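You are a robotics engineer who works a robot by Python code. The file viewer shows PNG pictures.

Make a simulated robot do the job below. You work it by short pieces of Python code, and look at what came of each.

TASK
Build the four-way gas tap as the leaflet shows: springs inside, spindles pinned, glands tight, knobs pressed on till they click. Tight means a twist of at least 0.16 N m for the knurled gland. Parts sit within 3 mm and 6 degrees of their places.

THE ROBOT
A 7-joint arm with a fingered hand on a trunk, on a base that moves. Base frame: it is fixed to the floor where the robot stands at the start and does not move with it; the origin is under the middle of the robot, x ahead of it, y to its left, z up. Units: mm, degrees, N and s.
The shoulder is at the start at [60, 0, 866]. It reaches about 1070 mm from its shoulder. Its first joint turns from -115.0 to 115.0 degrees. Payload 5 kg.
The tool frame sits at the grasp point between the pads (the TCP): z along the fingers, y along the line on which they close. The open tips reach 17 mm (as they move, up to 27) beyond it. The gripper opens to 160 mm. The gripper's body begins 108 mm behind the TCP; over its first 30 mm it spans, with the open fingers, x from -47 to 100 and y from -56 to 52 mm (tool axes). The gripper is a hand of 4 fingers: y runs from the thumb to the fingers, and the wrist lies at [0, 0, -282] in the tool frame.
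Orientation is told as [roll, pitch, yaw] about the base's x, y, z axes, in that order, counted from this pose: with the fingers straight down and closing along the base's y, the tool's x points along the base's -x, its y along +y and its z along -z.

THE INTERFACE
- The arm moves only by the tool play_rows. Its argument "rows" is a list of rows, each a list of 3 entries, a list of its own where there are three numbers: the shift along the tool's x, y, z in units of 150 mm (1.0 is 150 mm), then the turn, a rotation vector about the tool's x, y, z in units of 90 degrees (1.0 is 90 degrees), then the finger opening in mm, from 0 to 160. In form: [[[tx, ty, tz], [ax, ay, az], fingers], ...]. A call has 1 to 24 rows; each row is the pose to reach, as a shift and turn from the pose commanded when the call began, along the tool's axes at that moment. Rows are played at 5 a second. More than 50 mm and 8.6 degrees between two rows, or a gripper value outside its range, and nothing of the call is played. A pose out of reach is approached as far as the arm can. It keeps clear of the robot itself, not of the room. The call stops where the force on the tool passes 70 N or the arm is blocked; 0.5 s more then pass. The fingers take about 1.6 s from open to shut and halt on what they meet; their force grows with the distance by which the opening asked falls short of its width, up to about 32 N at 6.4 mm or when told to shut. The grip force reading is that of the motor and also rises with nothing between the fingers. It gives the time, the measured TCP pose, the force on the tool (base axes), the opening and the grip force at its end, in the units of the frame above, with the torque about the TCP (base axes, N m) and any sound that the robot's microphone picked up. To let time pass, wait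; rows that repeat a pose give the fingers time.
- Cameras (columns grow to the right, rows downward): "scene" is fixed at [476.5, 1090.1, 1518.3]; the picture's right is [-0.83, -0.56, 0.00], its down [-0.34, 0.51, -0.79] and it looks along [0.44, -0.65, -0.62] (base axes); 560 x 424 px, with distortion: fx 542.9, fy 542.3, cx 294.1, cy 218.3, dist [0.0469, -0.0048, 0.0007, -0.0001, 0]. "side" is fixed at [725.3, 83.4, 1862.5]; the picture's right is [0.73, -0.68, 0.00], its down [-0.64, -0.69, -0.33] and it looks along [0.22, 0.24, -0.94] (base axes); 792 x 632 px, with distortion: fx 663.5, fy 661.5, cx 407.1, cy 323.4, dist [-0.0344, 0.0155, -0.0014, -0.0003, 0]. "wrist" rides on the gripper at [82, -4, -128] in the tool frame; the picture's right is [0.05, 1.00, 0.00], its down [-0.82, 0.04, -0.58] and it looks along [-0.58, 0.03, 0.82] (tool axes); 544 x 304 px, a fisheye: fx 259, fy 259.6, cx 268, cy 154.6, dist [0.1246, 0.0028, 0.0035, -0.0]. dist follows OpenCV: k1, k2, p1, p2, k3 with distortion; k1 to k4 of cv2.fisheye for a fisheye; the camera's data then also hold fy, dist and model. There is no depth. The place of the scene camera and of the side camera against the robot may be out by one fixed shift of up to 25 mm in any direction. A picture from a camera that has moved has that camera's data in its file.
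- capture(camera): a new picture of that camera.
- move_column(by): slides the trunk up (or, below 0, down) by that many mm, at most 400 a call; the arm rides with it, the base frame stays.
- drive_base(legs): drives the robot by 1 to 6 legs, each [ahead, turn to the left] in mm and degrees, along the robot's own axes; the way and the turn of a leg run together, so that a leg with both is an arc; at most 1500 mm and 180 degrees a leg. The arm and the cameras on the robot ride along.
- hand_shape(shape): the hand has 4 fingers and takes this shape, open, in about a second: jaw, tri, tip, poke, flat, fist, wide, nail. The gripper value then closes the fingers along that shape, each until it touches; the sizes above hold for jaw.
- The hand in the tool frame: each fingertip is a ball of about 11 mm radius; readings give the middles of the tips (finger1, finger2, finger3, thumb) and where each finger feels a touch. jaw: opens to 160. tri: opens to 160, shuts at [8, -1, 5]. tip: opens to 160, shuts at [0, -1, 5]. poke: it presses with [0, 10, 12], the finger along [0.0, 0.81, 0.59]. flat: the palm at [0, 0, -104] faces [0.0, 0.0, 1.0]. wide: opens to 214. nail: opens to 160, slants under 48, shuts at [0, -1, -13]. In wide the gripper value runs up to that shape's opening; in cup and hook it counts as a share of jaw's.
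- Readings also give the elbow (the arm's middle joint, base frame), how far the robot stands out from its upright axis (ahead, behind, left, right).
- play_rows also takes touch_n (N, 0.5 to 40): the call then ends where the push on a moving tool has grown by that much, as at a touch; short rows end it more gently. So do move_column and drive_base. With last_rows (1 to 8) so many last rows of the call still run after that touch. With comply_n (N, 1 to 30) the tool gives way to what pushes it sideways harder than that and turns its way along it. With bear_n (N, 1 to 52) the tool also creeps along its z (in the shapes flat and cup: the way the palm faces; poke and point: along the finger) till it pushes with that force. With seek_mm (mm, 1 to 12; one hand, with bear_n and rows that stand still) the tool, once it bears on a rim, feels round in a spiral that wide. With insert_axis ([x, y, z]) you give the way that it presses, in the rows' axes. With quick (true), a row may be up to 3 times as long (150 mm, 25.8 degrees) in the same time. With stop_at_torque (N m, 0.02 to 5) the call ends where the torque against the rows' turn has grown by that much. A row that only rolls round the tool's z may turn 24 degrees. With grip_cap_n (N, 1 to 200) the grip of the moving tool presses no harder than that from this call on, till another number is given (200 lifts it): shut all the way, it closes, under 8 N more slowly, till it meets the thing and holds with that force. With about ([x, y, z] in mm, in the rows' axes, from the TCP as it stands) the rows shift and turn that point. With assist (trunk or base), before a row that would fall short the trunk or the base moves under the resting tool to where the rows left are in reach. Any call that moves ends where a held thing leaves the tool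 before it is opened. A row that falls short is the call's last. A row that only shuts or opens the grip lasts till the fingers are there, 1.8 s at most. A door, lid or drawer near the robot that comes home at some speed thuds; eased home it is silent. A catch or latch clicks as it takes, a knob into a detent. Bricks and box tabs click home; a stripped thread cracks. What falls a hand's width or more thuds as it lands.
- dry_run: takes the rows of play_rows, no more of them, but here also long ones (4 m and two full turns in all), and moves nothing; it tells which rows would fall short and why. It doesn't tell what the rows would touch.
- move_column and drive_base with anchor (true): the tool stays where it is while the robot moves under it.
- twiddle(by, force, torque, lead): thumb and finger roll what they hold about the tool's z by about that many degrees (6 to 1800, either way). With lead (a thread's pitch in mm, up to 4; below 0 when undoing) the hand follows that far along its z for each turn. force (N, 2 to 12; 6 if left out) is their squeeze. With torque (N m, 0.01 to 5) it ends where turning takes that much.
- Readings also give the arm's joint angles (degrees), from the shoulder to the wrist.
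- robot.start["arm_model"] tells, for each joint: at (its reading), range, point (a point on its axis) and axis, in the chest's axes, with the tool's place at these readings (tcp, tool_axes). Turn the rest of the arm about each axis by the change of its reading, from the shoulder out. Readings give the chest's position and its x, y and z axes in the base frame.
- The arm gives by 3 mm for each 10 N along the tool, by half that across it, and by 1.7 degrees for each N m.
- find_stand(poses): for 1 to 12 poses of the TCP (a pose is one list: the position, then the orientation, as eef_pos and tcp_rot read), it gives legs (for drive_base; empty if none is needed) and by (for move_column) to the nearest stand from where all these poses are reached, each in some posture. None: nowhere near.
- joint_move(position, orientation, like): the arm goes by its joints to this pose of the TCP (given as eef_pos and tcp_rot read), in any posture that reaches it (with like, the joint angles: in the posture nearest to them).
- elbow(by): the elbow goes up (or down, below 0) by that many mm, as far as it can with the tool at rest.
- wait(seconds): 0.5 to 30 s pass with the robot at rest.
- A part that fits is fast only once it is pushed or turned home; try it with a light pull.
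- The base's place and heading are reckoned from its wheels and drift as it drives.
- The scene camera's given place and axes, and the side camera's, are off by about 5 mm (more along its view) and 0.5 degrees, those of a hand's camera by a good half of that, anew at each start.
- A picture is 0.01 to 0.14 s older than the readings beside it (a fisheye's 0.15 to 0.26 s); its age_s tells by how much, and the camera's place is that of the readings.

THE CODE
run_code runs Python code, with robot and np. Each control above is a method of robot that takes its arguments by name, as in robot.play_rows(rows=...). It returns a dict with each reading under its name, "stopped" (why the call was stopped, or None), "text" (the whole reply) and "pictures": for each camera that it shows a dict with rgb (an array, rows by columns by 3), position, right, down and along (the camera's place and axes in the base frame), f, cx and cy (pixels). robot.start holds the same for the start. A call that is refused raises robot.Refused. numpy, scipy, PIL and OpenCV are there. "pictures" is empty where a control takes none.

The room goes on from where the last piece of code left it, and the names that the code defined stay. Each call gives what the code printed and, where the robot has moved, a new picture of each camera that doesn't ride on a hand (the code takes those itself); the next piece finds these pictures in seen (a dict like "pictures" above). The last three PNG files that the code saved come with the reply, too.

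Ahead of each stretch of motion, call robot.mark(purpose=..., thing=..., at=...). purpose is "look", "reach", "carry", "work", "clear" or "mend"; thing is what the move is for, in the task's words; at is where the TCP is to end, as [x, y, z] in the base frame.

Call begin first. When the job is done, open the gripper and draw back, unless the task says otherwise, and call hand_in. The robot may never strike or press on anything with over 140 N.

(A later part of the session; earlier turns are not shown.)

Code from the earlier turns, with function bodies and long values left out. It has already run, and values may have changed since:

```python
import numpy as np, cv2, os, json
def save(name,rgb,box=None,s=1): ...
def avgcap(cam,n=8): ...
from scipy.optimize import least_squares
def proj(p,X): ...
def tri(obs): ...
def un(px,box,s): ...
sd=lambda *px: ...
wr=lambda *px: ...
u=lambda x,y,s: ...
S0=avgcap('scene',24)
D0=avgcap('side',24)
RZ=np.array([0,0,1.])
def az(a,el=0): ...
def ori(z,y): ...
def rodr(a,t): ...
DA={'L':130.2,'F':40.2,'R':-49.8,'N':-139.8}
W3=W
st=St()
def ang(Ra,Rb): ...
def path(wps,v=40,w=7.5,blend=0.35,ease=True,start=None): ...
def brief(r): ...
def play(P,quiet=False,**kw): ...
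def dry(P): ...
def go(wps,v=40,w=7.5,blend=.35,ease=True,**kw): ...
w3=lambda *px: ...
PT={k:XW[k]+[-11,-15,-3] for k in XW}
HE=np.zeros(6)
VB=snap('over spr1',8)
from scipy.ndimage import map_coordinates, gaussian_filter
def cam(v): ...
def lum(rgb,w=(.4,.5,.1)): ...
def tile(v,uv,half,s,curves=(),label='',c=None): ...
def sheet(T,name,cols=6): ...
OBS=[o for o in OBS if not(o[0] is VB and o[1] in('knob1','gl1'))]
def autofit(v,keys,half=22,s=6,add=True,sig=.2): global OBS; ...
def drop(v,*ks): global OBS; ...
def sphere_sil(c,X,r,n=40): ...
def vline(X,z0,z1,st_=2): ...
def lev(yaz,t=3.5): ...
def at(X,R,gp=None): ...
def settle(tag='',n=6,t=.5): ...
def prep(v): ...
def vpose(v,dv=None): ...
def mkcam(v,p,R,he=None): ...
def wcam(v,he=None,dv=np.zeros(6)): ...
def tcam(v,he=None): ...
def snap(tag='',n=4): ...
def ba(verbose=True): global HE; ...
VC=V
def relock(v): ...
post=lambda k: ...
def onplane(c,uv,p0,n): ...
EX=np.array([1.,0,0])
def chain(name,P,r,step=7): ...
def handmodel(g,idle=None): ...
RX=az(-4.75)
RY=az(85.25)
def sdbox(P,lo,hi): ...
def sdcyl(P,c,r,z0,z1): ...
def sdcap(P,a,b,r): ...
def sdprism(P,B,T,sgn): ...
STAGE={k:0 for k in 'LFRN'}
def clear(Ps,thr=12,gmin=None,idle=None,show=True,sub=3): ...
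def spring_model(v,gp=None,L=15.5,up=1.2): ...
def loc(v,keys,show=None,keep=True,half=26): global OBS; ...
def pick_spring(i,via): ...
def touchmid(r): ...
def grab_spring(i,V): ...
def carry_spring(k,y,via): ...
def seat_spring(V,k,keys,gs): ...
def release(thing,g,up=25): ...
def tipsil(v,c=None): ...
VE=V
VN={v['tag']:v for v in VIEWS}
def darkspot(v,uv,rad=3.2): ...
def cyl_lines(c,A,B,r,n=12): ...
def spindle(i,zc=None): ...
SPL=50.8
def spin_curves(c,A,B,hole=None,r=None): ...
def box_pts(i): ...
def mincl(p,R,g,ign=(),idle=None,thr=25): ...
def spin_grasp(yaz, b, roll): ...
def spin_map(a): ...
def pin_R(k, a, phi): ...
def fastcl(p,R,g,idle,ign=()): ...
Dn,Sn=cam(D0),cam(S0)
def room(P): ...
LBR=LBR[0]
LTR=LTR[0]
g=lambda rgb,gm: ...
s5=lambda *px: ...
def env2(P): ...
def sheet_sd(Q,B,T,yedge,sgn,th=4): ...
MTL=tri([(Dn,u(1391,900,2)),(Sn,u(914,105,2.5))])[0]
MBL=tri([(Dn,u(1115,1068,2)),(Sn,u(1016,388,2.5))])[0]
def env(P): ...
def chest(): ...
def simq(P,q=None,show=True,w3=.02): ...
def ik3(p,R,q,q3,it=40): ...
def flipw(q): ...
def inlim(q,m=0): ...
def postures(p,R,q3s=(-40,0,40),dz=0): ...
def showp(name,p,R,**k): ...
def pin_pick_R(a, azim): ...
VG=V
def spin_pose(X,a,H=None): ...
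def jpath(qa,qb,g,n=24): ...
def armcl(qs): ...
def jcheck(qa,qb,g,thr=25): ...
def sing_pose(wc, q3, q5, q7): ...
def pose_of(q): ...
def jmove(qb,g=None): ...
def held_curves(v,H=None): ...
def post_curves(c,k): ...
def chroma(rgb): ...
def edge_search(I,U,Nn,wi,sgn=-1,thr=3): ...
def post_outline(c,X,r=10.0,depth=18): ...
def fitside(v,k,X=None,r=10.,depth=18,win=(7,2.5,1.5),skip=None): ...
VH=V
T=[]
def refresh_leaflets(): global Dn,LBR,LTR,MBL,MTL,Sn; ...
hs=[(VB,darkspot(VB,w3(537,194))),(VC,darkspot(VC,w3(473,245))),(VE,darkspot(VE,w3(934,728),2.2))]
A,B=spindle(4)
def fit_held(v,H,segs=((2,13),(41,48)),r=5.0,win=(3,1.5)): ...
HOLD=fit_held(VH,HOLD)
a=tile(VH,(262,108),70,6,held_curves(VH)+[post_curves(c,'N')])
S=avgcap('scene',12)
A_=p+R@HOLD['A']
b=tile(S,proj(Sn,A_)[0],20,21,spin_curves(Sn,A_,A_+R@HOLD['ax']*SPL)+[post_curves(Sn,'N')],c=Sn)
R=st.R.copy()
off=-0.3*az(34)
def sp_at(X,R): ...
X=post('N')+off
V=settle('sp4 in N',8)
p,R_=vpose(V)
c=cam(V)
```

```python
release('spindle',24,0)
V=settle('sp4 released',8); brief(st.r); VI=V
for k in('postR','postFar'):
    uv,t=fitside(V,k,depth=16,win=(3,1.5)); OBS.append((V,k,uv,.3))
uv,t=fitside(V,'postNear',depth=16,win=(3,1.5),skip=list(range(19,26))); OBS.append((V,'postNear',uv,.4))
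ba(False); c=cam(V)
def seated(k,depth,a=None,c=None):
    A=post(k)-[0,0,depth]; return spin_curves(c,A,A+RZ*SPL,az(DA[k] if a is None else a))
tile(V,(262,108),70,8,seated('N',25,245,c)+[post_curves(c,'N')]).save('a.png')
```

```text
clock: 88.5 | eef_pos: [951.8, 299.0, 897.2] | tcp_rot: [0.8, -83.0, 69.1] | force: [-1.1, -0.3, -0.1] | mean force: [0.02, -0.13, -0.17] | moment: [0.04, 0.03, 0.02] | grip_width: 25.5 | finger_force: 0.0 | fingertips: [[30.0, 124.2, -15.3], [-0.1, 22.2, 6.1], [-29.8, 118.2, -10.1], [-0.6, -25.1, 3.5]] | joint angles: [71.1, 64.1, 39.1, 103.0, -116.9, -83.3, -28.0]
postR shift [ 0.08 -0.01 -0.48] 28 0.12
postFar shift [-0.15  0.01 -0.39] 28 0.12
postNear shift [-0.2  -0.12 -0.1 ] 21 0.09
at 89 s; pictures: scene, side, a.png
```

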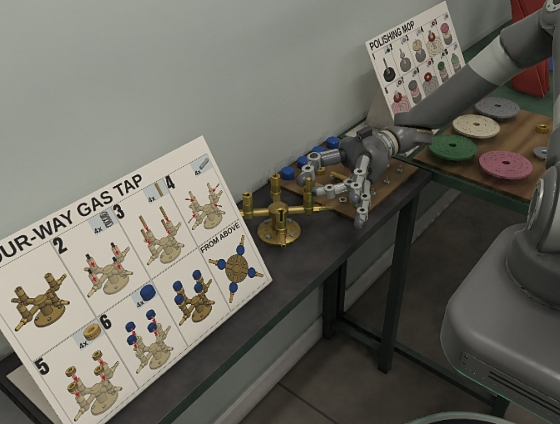

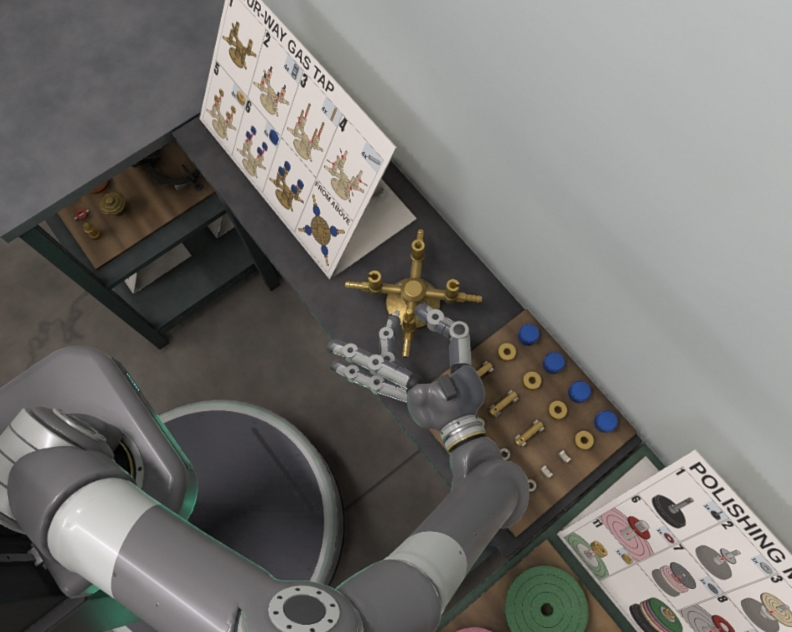

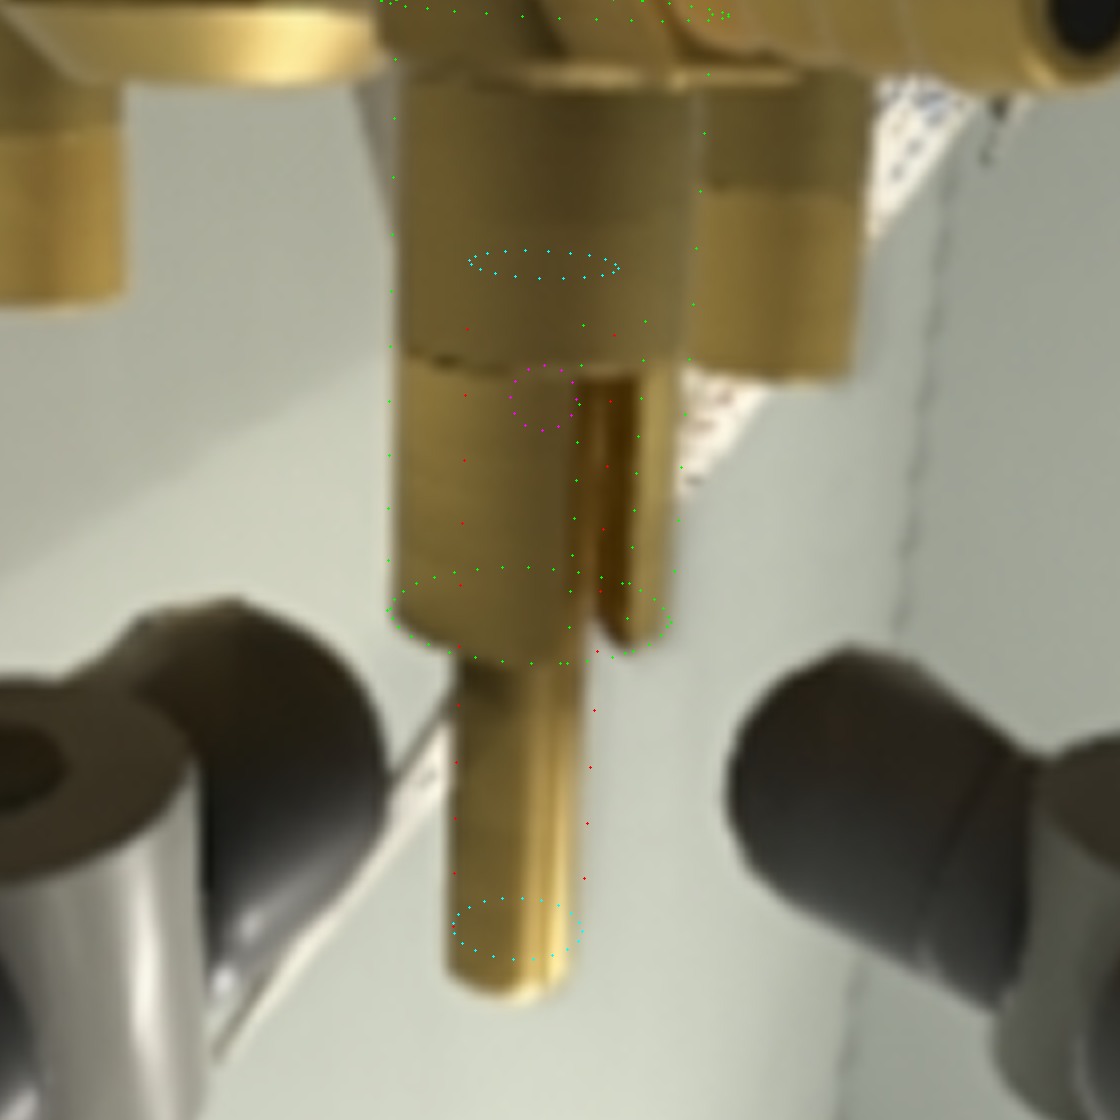

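```python
SEAT=20.3; STAGE['N']=1
def pitched(yaz,el,t=3.5):
    # closing axis toward yaz; el=90: hand from above; el<90: hand leans to the camera side
    R=ori(-az(yaz+90,el),az(yaz)); return R@rodr(EX,np.radians(-t))
print(ang(pitched(58,90),lev(58)))
relock(VI); y0=np.degrees(np.arctan2(st.R[1,1],st.R[0,1])); print(y0,st.R[:,2])
XN=post('N'); wps=[]
for t in np.linspace(0,1,7)[1:]:
    s=min(1,t*1.25); R=pitched(y0+(58-y0)*t**1.3,7+83*s); wps.append((at(XN+[0,0,12+9*min(1,2*t)],R),R,24))
P=path(wps,blend=.5); clear(P,idle=[125]); print(len(P),dry(P)); Q=simq(P); print(armcl(Q))
R2=lev(213); XF=post('F')
P2=path([(at(XN+[0,0,55],lev(58)),lev(58),8),(at(XN+[5,0,70],lev(120)),lev(120),8),(at(XF+[-25,-20,66],lev(190)),lev(190),8),(at(XF+[0,0,52],R2),R2,8)],start=P[-1])
STAGE['N']=0; sp,sR=st.p,st.R; st.p,st.R=P[-1][:2]; clear(P2,thr=20); st.p,st.R=sp,sR; STAGE['N']=1
print(len(P2),dry(P[1::2]+P[-1:]+P2[1::2]+P2[-1:])); Q2=simq(P2,Q[-1,:7])
```

```text
6.841022916263681e-15
159.92391151436803 [ 0.34  0.93 -0.12]
clear: tipT-postN 4.8@0, tipF-postN 6.8@8
20 every row is in reach
fingertips at the last pose, as now bent (base frame): [[999.0, 425.0, 932.0], [971.0, 324.0, 905.0], [1048.0, 389.0, 927.0], [946.0, 284.0, 905.0]]
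0 [60, 55, 25, 105, -103, -89, -33, 0]
3 [42, 36, 6, 118, -94, -78, -36, 0]
6 [31, 22, 0, 127, -98, -56, -28, 0]
9 [3, 16, -19, 129, -112, -41, 2, 0]
12 [-42, 30, -65, 122, -110, -56, 35, 0]
15 [-47, 45, -74, 114, -104, -76, 64, 0]
18 [-47, 47, -76, 113, -102, -78, 84, 0]
19 [-48, 48, -76, 113, -102, -78, 87, 0]
{}
clear: tipT-postN 18.1@0, tipF-postN 19.2@0
24 every row is in reach
fingertips at the last pose, as now bent (base frame): [[967.0, 293.0, 963.0], [1035.0, 372.0, 936.0], [938.0, 346.0, 958.0], [1074.0, 398.0, 935.0]]
0 [-49, 46, -78, 113, -103, -80, 89, 0]
3 [-48, 44, -78, 110, -106, -83, 73, 0]
6 [-48, 45, -78, 109, -106, -85, 54, 0]
9 [-47, 45, -77, 106, -106, -87, 35, 0]
12 [-47, 46, -76, 103, -107, -88, 18, 0]
15 [-48, 48, -74, 100, -106, -89, 1, 0]
18 [-48, 50, -73, 96, -106, -90, -17, 0]
21 [-48, 52, -71, 92, -106, -90, -35, 0]
23 [-48, 53, -71, 91, -105, -90, -41, 0]
at 89 s; pictures: scene, side
```

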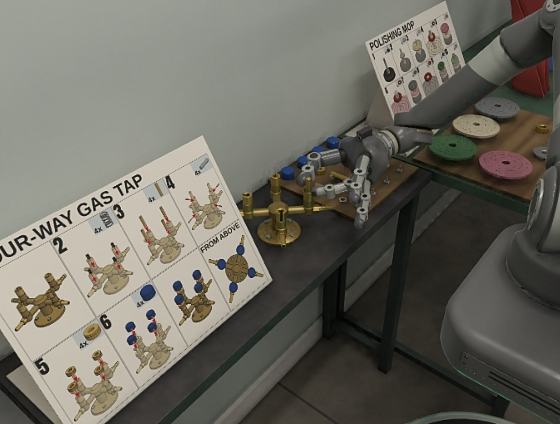

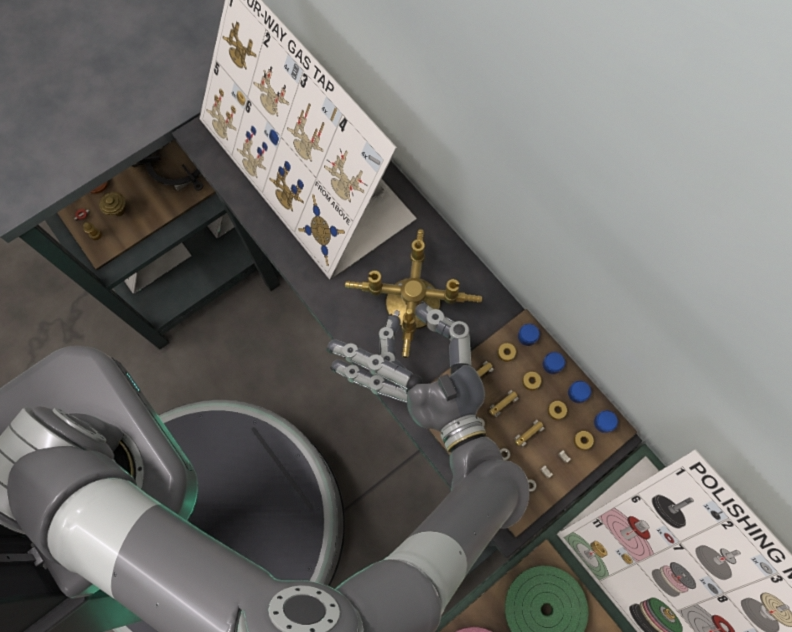

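```python
robot.mark(purpose='reach',thing='spindle',at=[float(x) for x in at(XN+[0,0,21],lev(58))])
wps=[]
for t in np.linspace(0,1,7)[1:]:
    s=min(1,t*1.25); R=pitched(y0+(58-y0)*t**1.3,7+83*s); wps.append((at(XN+[0,0,12+(13 if t<.9 else 9)*min(1,3*t)],R),R,32 if t<.8 else 22))
P=path(wps,blend=.5,w=7); clear(P,idle=[125]); r=play(P)
V=settle('N regrip',8); save('b.png',V['rgb'],None,3)
c=cam(V); tile(V,(262,125),50,10,seated('N',SEAT,245,c)+[post_curves(c,'N')]).save('a.png')
```

```text
clear: tipT-postN 5.0@0, tipF-postN 5.9@18
err [-0.19 -0.92 -1.19] 0.36
clock: 93.3 | eef_pos: [958.3, 304.3, 909.0] | tcp_rot: [3.5, 0.2, -32.3] | force: [0.3, 0.0, 0.0] | moment: [0.02, -0.01, -0.01] | grip_width: 23.4 | finger_force: 0.2 | fingertips: [[29.9, 124.5, -14.9], [-0.1, 22.2, 6.1], [-30.0, 124.1, -12.8], [0.4, -23.7, 4.2]] | joint angles: [-4.8, 21.1, -16.2, 113.3, -153.3, -53.8, 113.4] | joints allow a turn about the tool's z of: [80.0, -290.0]
at 94 s; pictures: scene, side, b.png, a.png
```

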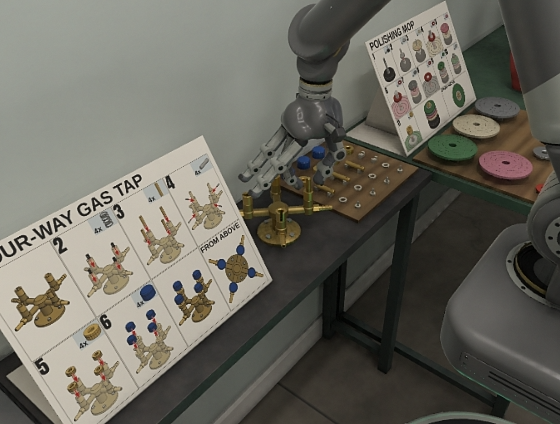

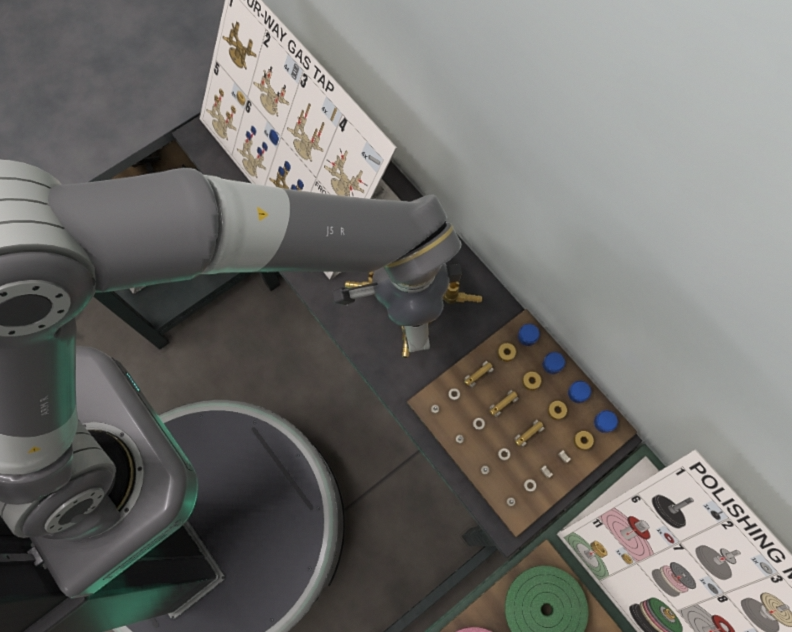

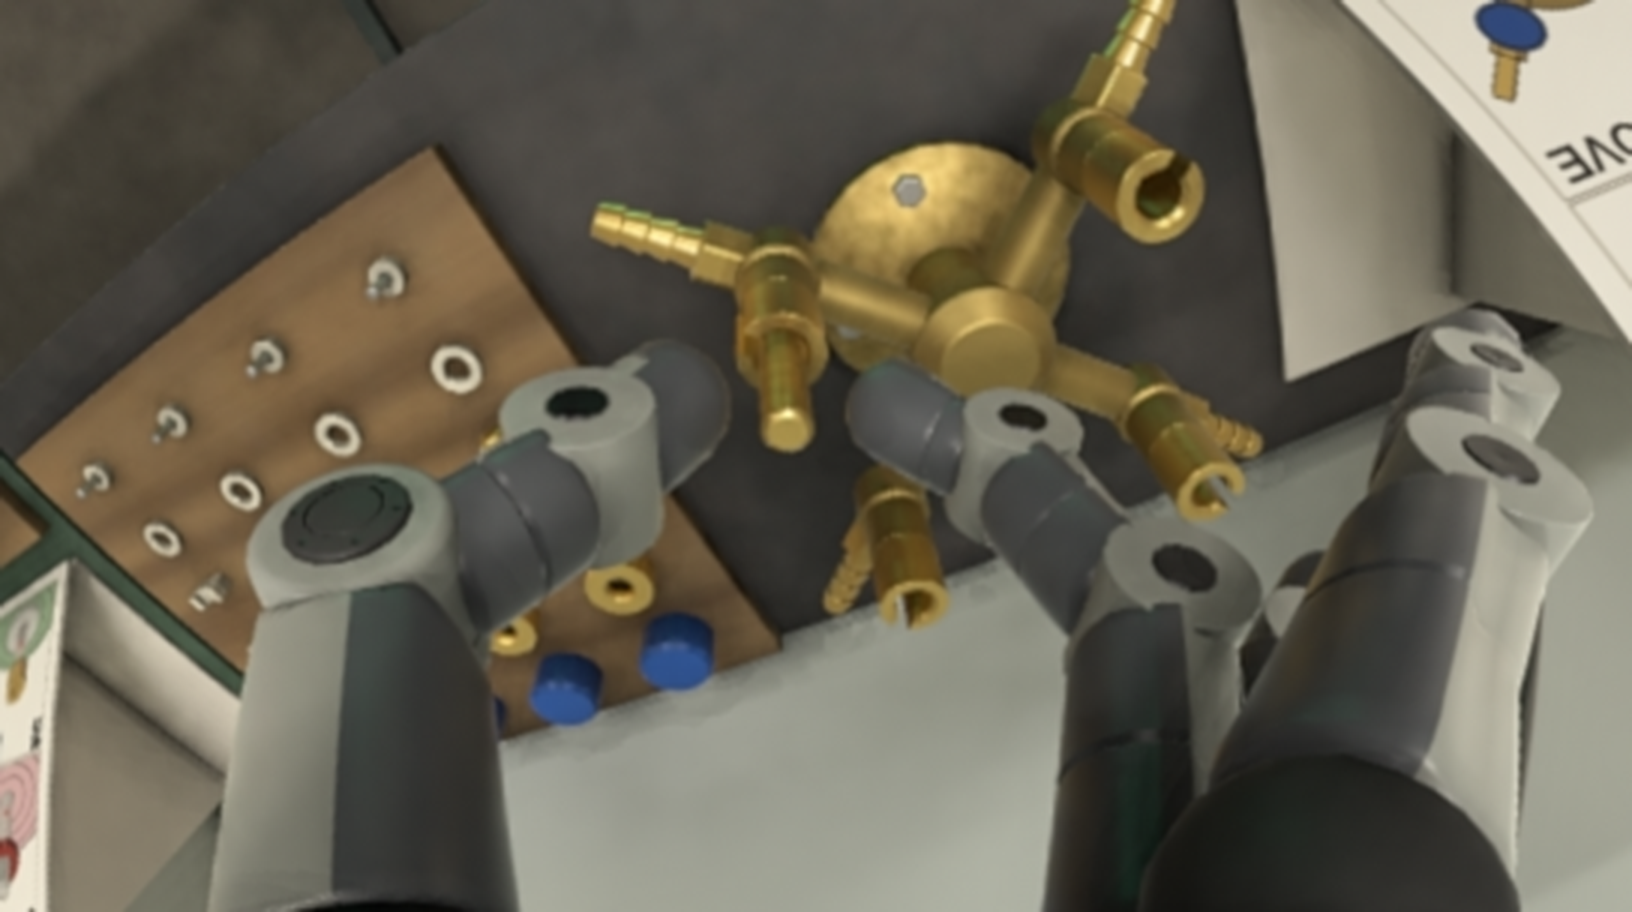

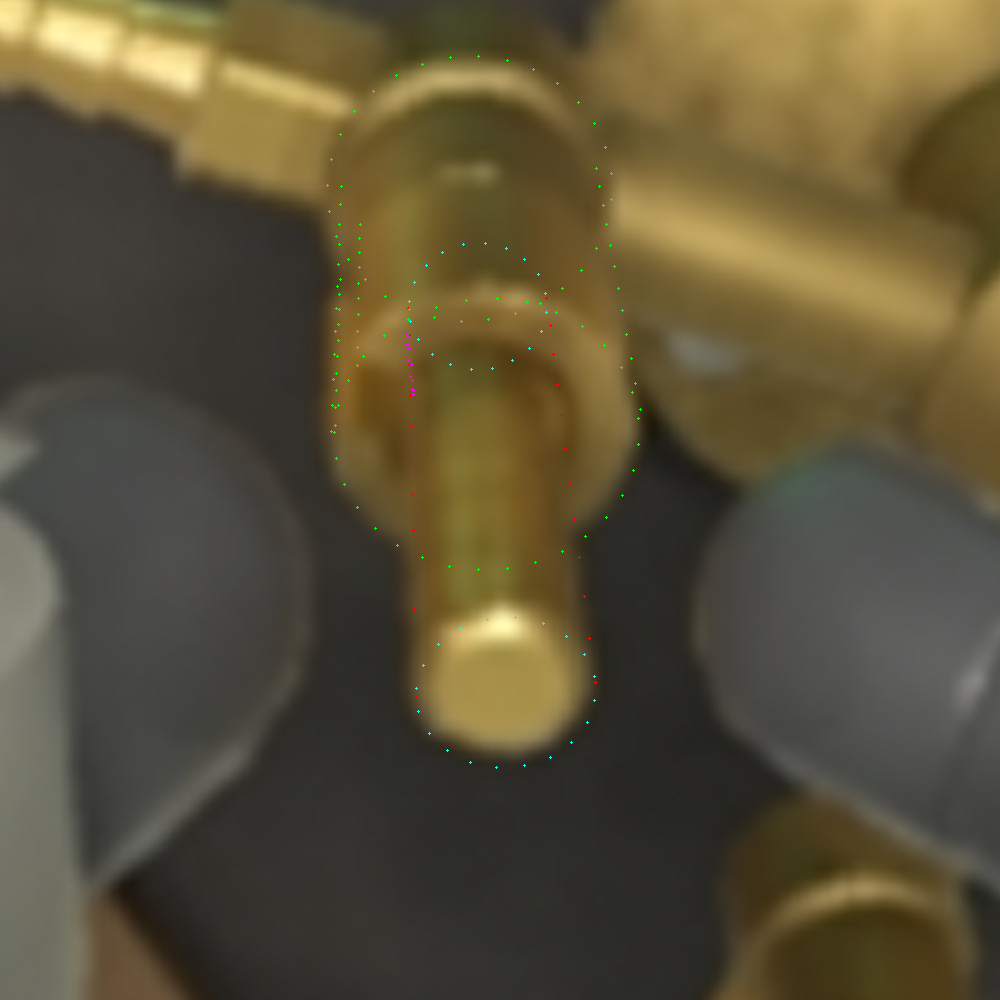

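```python
loc(V,['postL','postR','postFar','sph1','sph2','sph3'],'c.png'); ba(); relock(V)
R1=lev(58); XN=post('N'); XF=post('F'); GP=np.array([0.,-0.9,5.3])
print('corr',at(XN+[0,0,21],R1)-st.p)
r=play([(at(XN+[0,0,21],R1),R1,17),(at(XN+[0,0,21],R1),R1,4)],grip_cap_n=14)
V=settle('N regripped',8); brief(st.r); p,R=loc(V,['postL','postR','postFar','sph1','sph2'])
HOLD=dict(A=R.T@(XN-[0,0,SEAT]-p),ax=R.T@RZ,hole=R.T@az(245)); print(HOLD)
c=cam(V); tile(V,(262,125),50,10,held_curves(V)+[post_curves(c,'N')]).save('a.png')
```

```text
loc N regrip dv [ 0.55  0.22  0.61 -0.05 -0.03  0.01] true-cmd [ 0.67 -0.21  0.4 ] [-0.06  0.13 -0.39] res [-0.01 -0.12  0.27  0.02 -0.19  0.15  0.05 -0.08  0.02  0.12 -0.07 -0.  ] [('postL', np.float64(10.1), 45), ('postR', np.float64(9.87), 30), ('postFar', np.float64(10.08), 42), ('sph1', np.float64(9.21), 48), ('sph2', np.float64(9.25), 48), ('sph3', np.float64(9.14), 48)]
cost 41.72890808466897 n 225 HE [-2.05  3.08  1.75  0.09 -0.38 -0.11] +- [0.32 0.36 0.46 0.06 0.07 0.06]
bc1 [879.46 225.52 789.17] +- [0.43 0.56 0.82] []
gl1 [1055.27  172.39  802.06] +- [0.39 0.37 0.55] []
knob1 [1102.76  168.91  808.6 ] +- [0.75 0.58 1.05] []
pinh1 [903.72 185.05 794.97] +- [0.32 0.4  0.7 ] []
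postFar [1052.88  384.81  883.96] +- [0.36 0.33 0.43] []
postL [965.38 392.29 884.04] +- [0.32 0.32 0.44] []
postNear [957.95 304.83 884.02] +- [0.29 0.3  0.43] []
postR [1045.36  297.34  883.99] +- [0.34 0.31 0.42] []
sph1 [943.42 181.71 794.07] +- [0.32 0.35 0.53] []
spr over N true-cmd [ 0.1  -0.07  1.44] [ 0.24 -0.24  0.09] dv [ 0.1  -0.27  0.11 -0.01 -0.   -0.01]
spr in N true-cmd [ 0.22 -0.49 -0.2 ] [ 0.11  0.12 -0.2 ] dv [-0.04 -0.16 -0.29 -0.    0.01 -0.01]
after spr4 true-cmd [ 0.85 -0.35 -0.21] [ 0.05  0.1  -0.17] dv [-0.76 -0.32  0.26 -0.01  0.    0.  ]
sp4 near true-cmd [-0.6  -0.09  0.03] [-0.05 -0.22  0.23] dv [-0.11  0.14 -0.12  0.    0.    0.01]
sp4 grip true-cmd [-1.02 -0.04  0.44] [-0.13  0.06 -0.09] dv [ 0.52  0.55  0.5   0.   -0.01 -0.02]
sp4 over N true-cmd [ 0.64 -0.92  0.64] [ 0.1  -0.04  0.12] dv [ 0.09  0.03  0.83  0.01 -0.02  0.01]
sp4 released true-cmd [-1.44  0.78 -0.31] [ 0.08 -0.07  0.07] dv [-0.13 -0.09  0.01 -0.    0.01  0.01]
N regrip true-cmd [ 0.5  -0.3   0.34] [-0.04  0.14 -0.39] dv [ 0.38  0.13  0.55 -0.03 -0.02  0.01]
corr [-0.74  0.4  -0.16]
err [ 0.15 -0.72 -1.57] 0.17
clock: 95.4 | eef_pos: [958.4, 304.6, 908.8] | tcp_rot: [3.4, 0.1, -31.9] | force: [0.0, 0.7, -0.7] | moment: [0.01, 0.02, 0.0] | grip_width: 7.8 | finger_force: 13.8 | fingertips: [[30.8, 113.8, -5.9], [0.2, 11.0, 5.6], [-29.2, 106.1, -0.1], [-0.1, -15.3, 3.0]] | touch: [-, [-1.5, 4.2, 4.9], -, [1.0, -6.5, 3.4]] | joint angles: [-4.7, 21.1, -16.1, 113.2, -153.3, -53.9, 112.8] | joints allow a turn about the tool's z of: [80.0, -290.0]
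clock: 95.9 | eef_pos: [958.4, 304.6, 908.8] | tcp_rot: [3.4, 0.1, -31.9] | force: [0.7, 0.2, -0.9] | mean force: [-0.08, 0.45, 0.41] | moment: [-0.01, 0.02, -0.02] | grip_width: 7.7 | finger_force: 13.8 | fingertips: [[29.9, 102.3, 1.7], [0.2, 11.0, 5.6], [-30.3, 104.2, 1.4], [-0.1, -15.3, 3.0]] | touch: [-, [-0.4, 3.9, 4.9], -, [0.8, -5.7, 4.3]] | joint angles: [-4.7, 21.1, -16.1, 113.2, -153.3, -53.9, 112.8]
loc N regripped dv [ 0.02  0.29  0.43  0.03 -0.03 -0.04] true-cmd [ 0.77 -0.24 -0.13] [-0.05  0.06  0.13] res [ 0.05 -0.1   0.05  0.31 -0.19  0.02  0.05 -0.12  0.01  0.02] [('postL', np.float64(10.11), 46), ('postR', np.float64(9.62), 33), ('postFar', np.float64(9.93), 36), ('sph1', np.float64(9.18), 48), ('sph2', np.float64(9.19), 48)]
{'A': array([ 0.76, -3.56, 46.38]), 'ax': array([ 0.  ,  0.06, -1.  ]), 'hole': array([-0.12, -0.99, -0.06])}
at 96 s; pictures: scene, side, c.png, a.png
```

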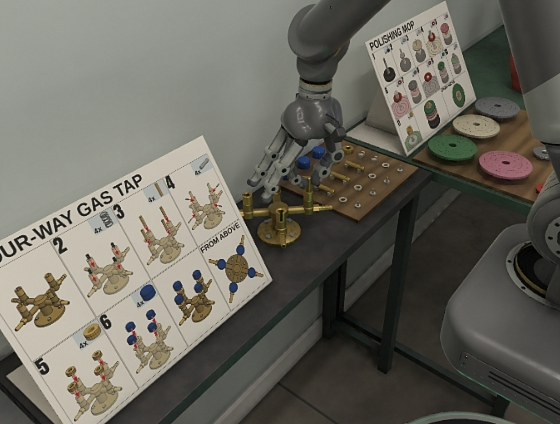

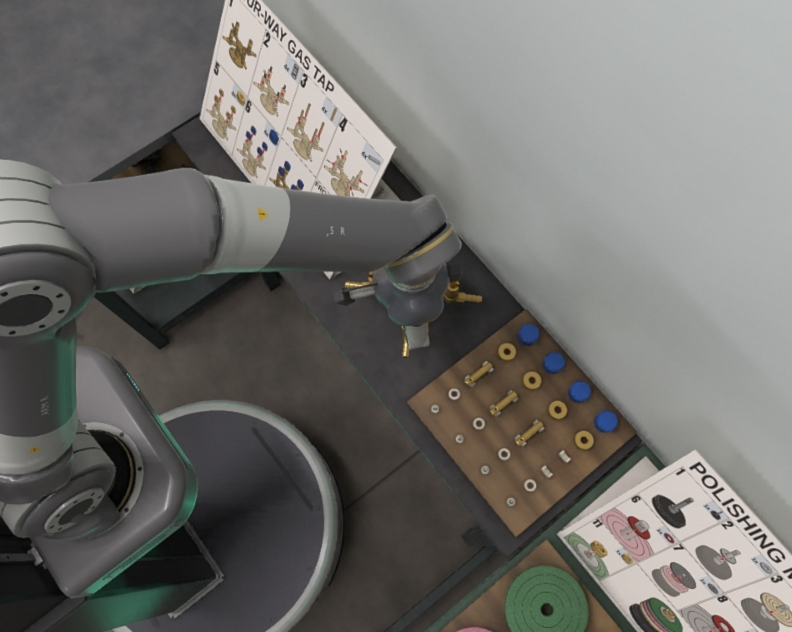

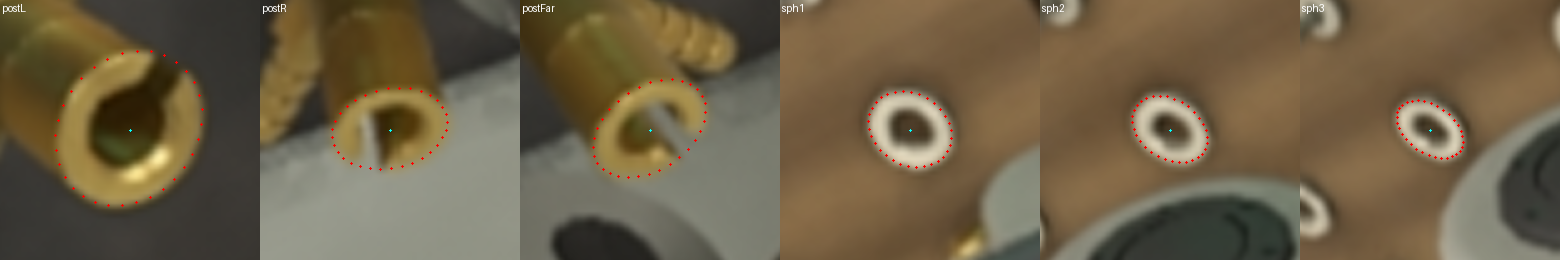

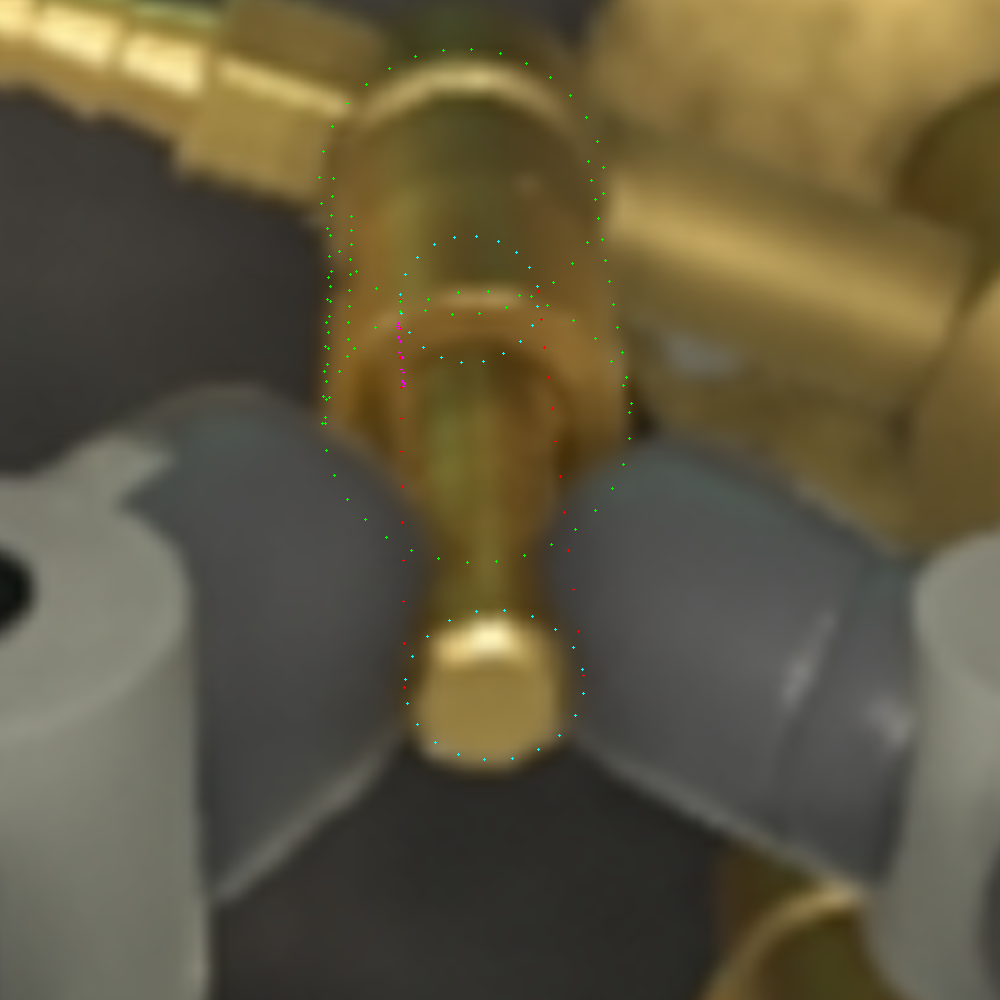

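```python
STAGE['N']=0; XF=post('F'); pF,RF=spin_pose(XF+[0,0,9],DA['F'])
robot.mark(purpose='carry',thing='spindle',at=[float(x) for x in spin_pose(XF-[0,0,SEAT],DA['F'])[0]])
p1,_=spin_pose(XN+[0,0,12],245)
P=path([(st.p+[0,0,26],None,4)],v=12,ease=False)
P+=path([(st.p+[0,0,36],None,4),spin_pose(XN+[8,2,22],300)+(4,),spin_pose(XF+[-25,-20,20],15)+(4,),(pF,RF,4)],start=P[-1],w=8)
clear(P[2:],gmin=8,thr=15); print(len(P),dry(P))
r=play(P); V=settle('sp4 over F',8); brief(st.r)
c=cam(V); tile(V,(262,105),60,9,held_curves(V)+[post_curves(c,'F')]).save('a.png'); save('b.png',V['rgb'],None,3)
```

```text
clear: 
25 every row is in reach
fingertips at the last pose, as now bent (base frame): [[983.0, 305.0, 944.0], [1042.0, 380.0, 933.0], [948.0, 353.0, 944.0], [1065.0, 395.0, 935.0]]
err [-0.9   0.36 -1.07] 0.26
clock: 101.8 | eef_pos: [1050.9, 385.4, 938.4] | tcp_rot: [3.5, 0.2, 123.4] | force: [0.4, 0.2, -0.8] | moment: [0.01, -0.03, -0.02] | grip_width: 7.6 | finger_force: 13.9 | fingertips: [[30.2, 94.9, 5.4], [0.2, 11.0, 5.6], [-30.1, 104.2, -0.4], [-0.1, -15.3, 3.0]] | touch: [-, [-0.6, 3.6, 4.9], -, [1.3, -5.6, 4.2]] | joint angles: [-19.1, 32.4, -21.2, 91.4, -149.8, -71.8, -22.2] | joints allow a turn about the tool's z of: [210.0, -160.0]
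clock: 102.3 | eef_pos: [1051.2, 385.8, 938.3] | tcp_rot: [3.4, 0.2, 123.3] | force: [-0.2, 0.9, -0.5] | mean force: [0.38, -0.65, -0.57] | moment: [0.0, 0.01, 0.01] | grip_width: 7.6 | finger_force: 13.8 | fingertips: [[30.2, 94.9, 5.4], [0.2, 11.0, 5.6], [-30.1, 104.2, -0.4], [-0.1, -15.3, 3.0]] | touch: [-, [-1.2, 4.0, 4.7], -, [1.6, -6.1, 4.5]] | joint angles: [-19.1, 32.3, -21.2, 91.5, -149.9, -71.8, -22.2]
at 102 s; pictures: scene, side, a.png, b.png
```

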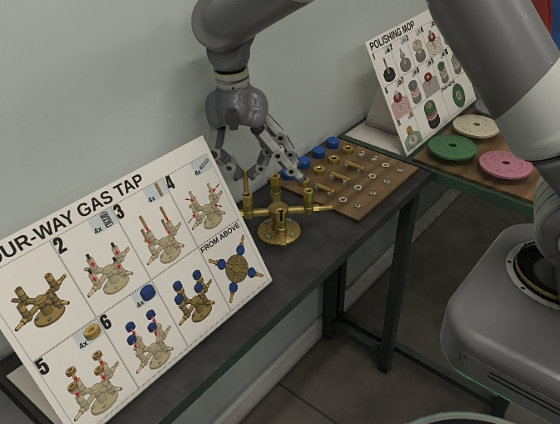

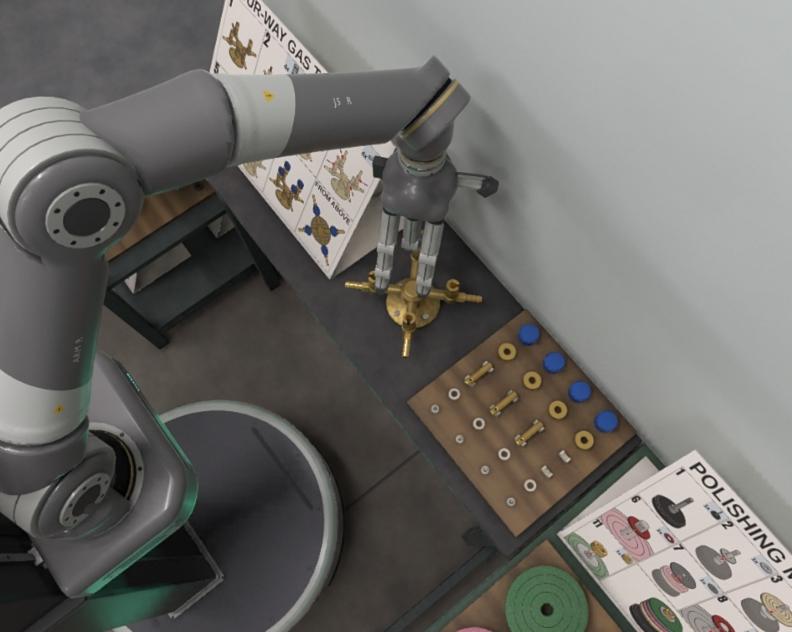

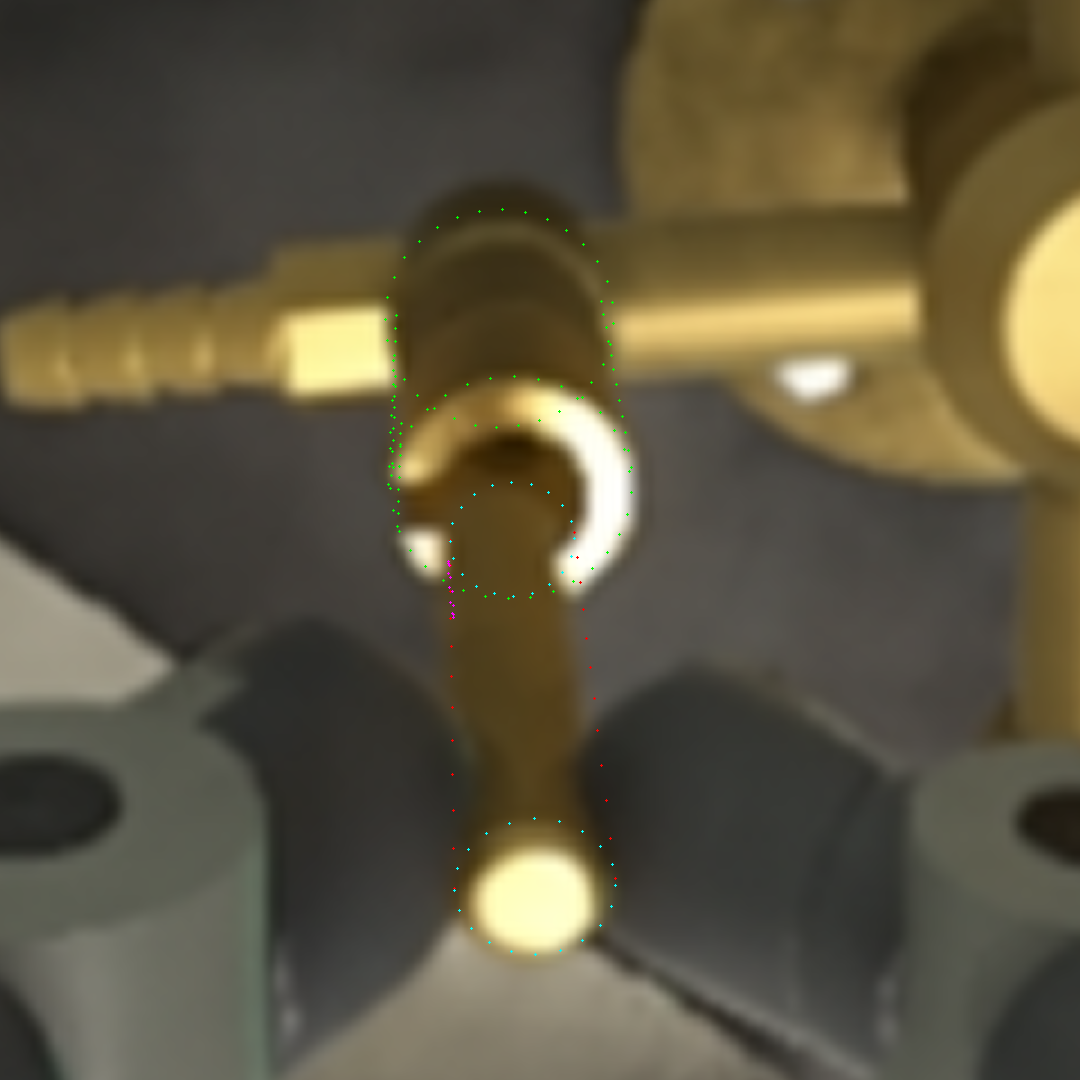

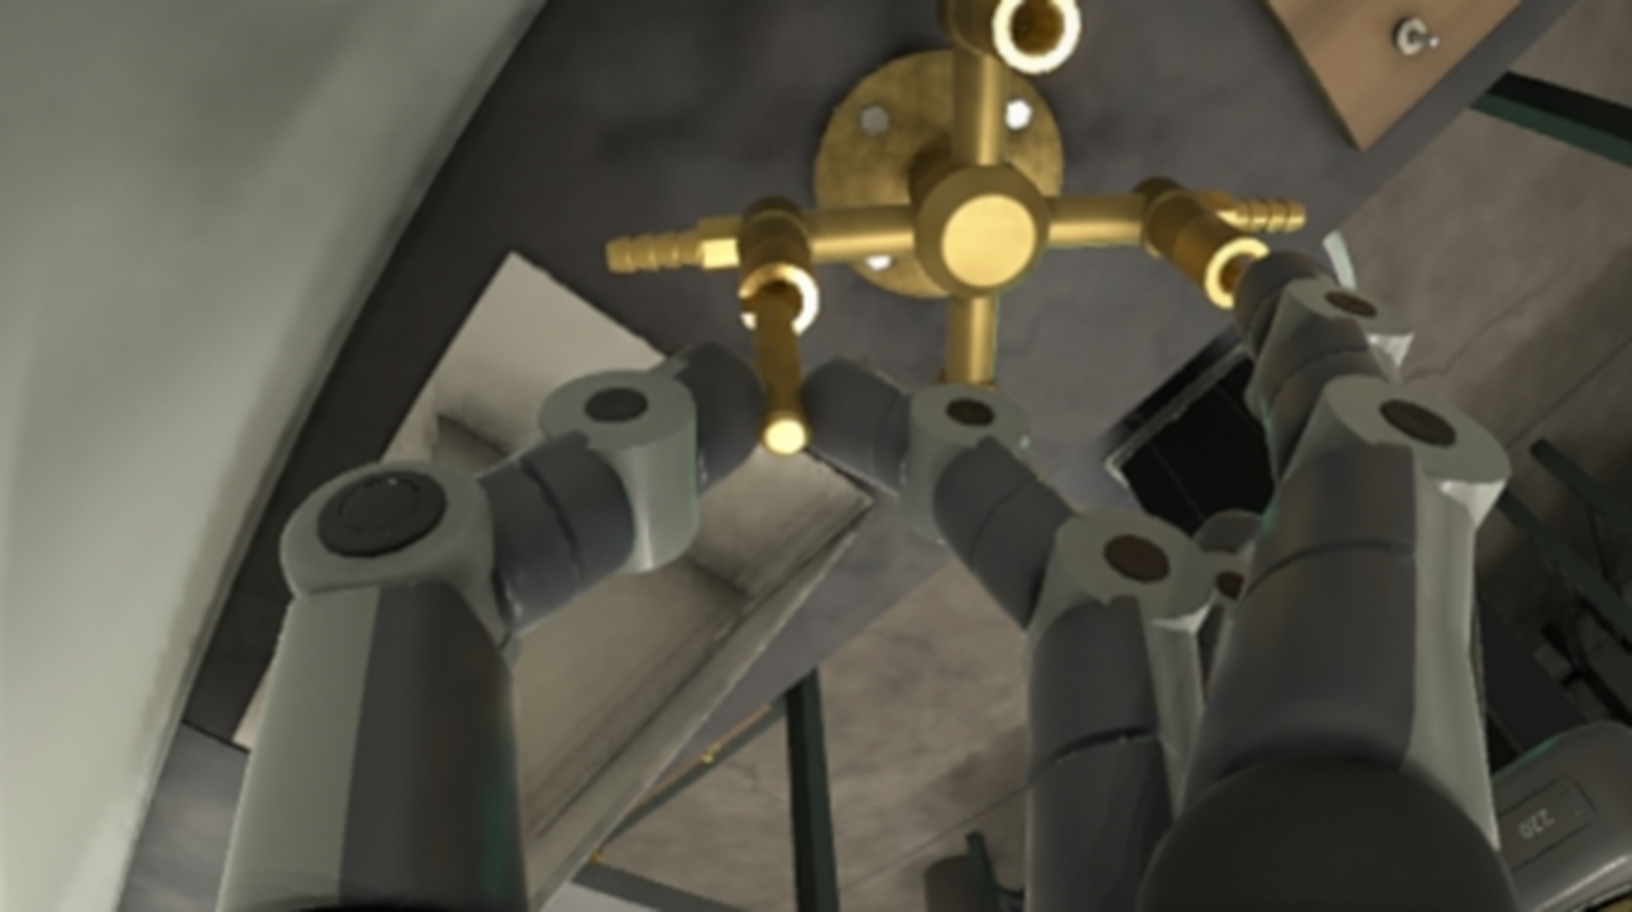

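```python
loc(V,['postR','hub','postFar','pinh1'],'c.png'); VJ=V
HOLD=fit_held(V,HOLD,segs=((10,18),(19,27))); HOLD['A'][0]-=.3; print(HOLD)
c=cam(V); tile(V,(262,105),60,9,held_curves(V)+[post_curves(c,'F')]).save('b.png')
R=st.R.copy(); relock(V); print('off',st.p+st.R@HOLD['A']-XF, st.R@HOLD['ax'])
r=go([(sp_at(XF+[0,0,4],R),R,4),(sp_at(XF-[0,0,SEAT-1.0],R),R,4)],v=4,touch_n=4,blend=.2)
V=settle('sp4 in F',8); brief(st.r)
p,R_=vpose(V); print(p+R_@HOLD['A']-XF)
c=cam(V); tile(V,(262,115),60,9,held_curves(V)+[post_curves(c,'F')]).save('a.png')
```

```text
loc sp4 over F dv [ 0.38 -0.33 -0.1   0.01  0.01 -0.04] true-cmd [ 0.07  0.39 -0.64] [-0.15 -0.06  0.03] res [-0.01 -0.02  0.11  0.02 -0.07 -0.04 -0.03  0.05] [('postR', np.float64(10.04), 32), ('hub', np.float64(13.81), 48), ('postFar', np.float64(10.08), 39), ('pinh1', np.float64(6.45), 45)]
held shift [-1.83 -0.56 -0.1 ] 20 0.13
{'A': array([ 0.46, -5.39, 46.38]), 'ax': array([ 0.  ,  0.08, -1.  ]), 'hole': array([-0.12, -0.99, -0.08])}
off [1.48 1.53 8.25] [-0.02 -0.01  1.  ]
err [0.17 0.61 0.22] 0.19
clock: 104.4 | eef_pos: [1050.6, 384.4, 911.5] | tcp_rot: [3.4, 0.2, 123.3] | force: [-0.5, 0.4, -1.3] | moment: [0.0, -0.04, 0.02] | grip_width: 7.8 | finger_force: 14.2 | fingertips: [[30.2, 94.9, 5.4], [0.2, 11.0, 5.6], [-30.1, 104.2, -0.4], [-0.1, -15.3, 3.0]] | touch: [-, [0.0, 4.2, 4.9], -, [1.6, -5.7, 4.4]] | joint angles: [-21.3, 34.7, -24.4, 93.0, -147.8, -68.2, -25.8] | joints allow a turn about the tool's z of: [210.0, -150.0]
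clock: 104.9 | eef_pos: [1050.5, 384.4, 911.5] | tcp_rot: [3.4, 0.2, 123.3] | force: [-0.1, -0.1, -0.6] | mean force: [0.19, 0.27, -0.14] | moment: [-0.01, -0.03, -0.02] | grip_width: 7.8 | finger_force: 13.6 | fingertips: [[30.2, 94.9, 5.4], [0.2, 11.0, 5.6], [-30.1, 104.2, -0.4], [-0.1, -15.3, 3.0]] | touch: [-, [-1.0, 3.8, 5.6], -, [1.3, -6.6, 4.2]] | joint angles: [-21.3, 34.7, -24.4, 93.0, -147.8, -68.2, -25.7]
[  0.01   0.72 -19.34]
at 105 s; pictures: scene, side, c.png, b.png, a.png
```

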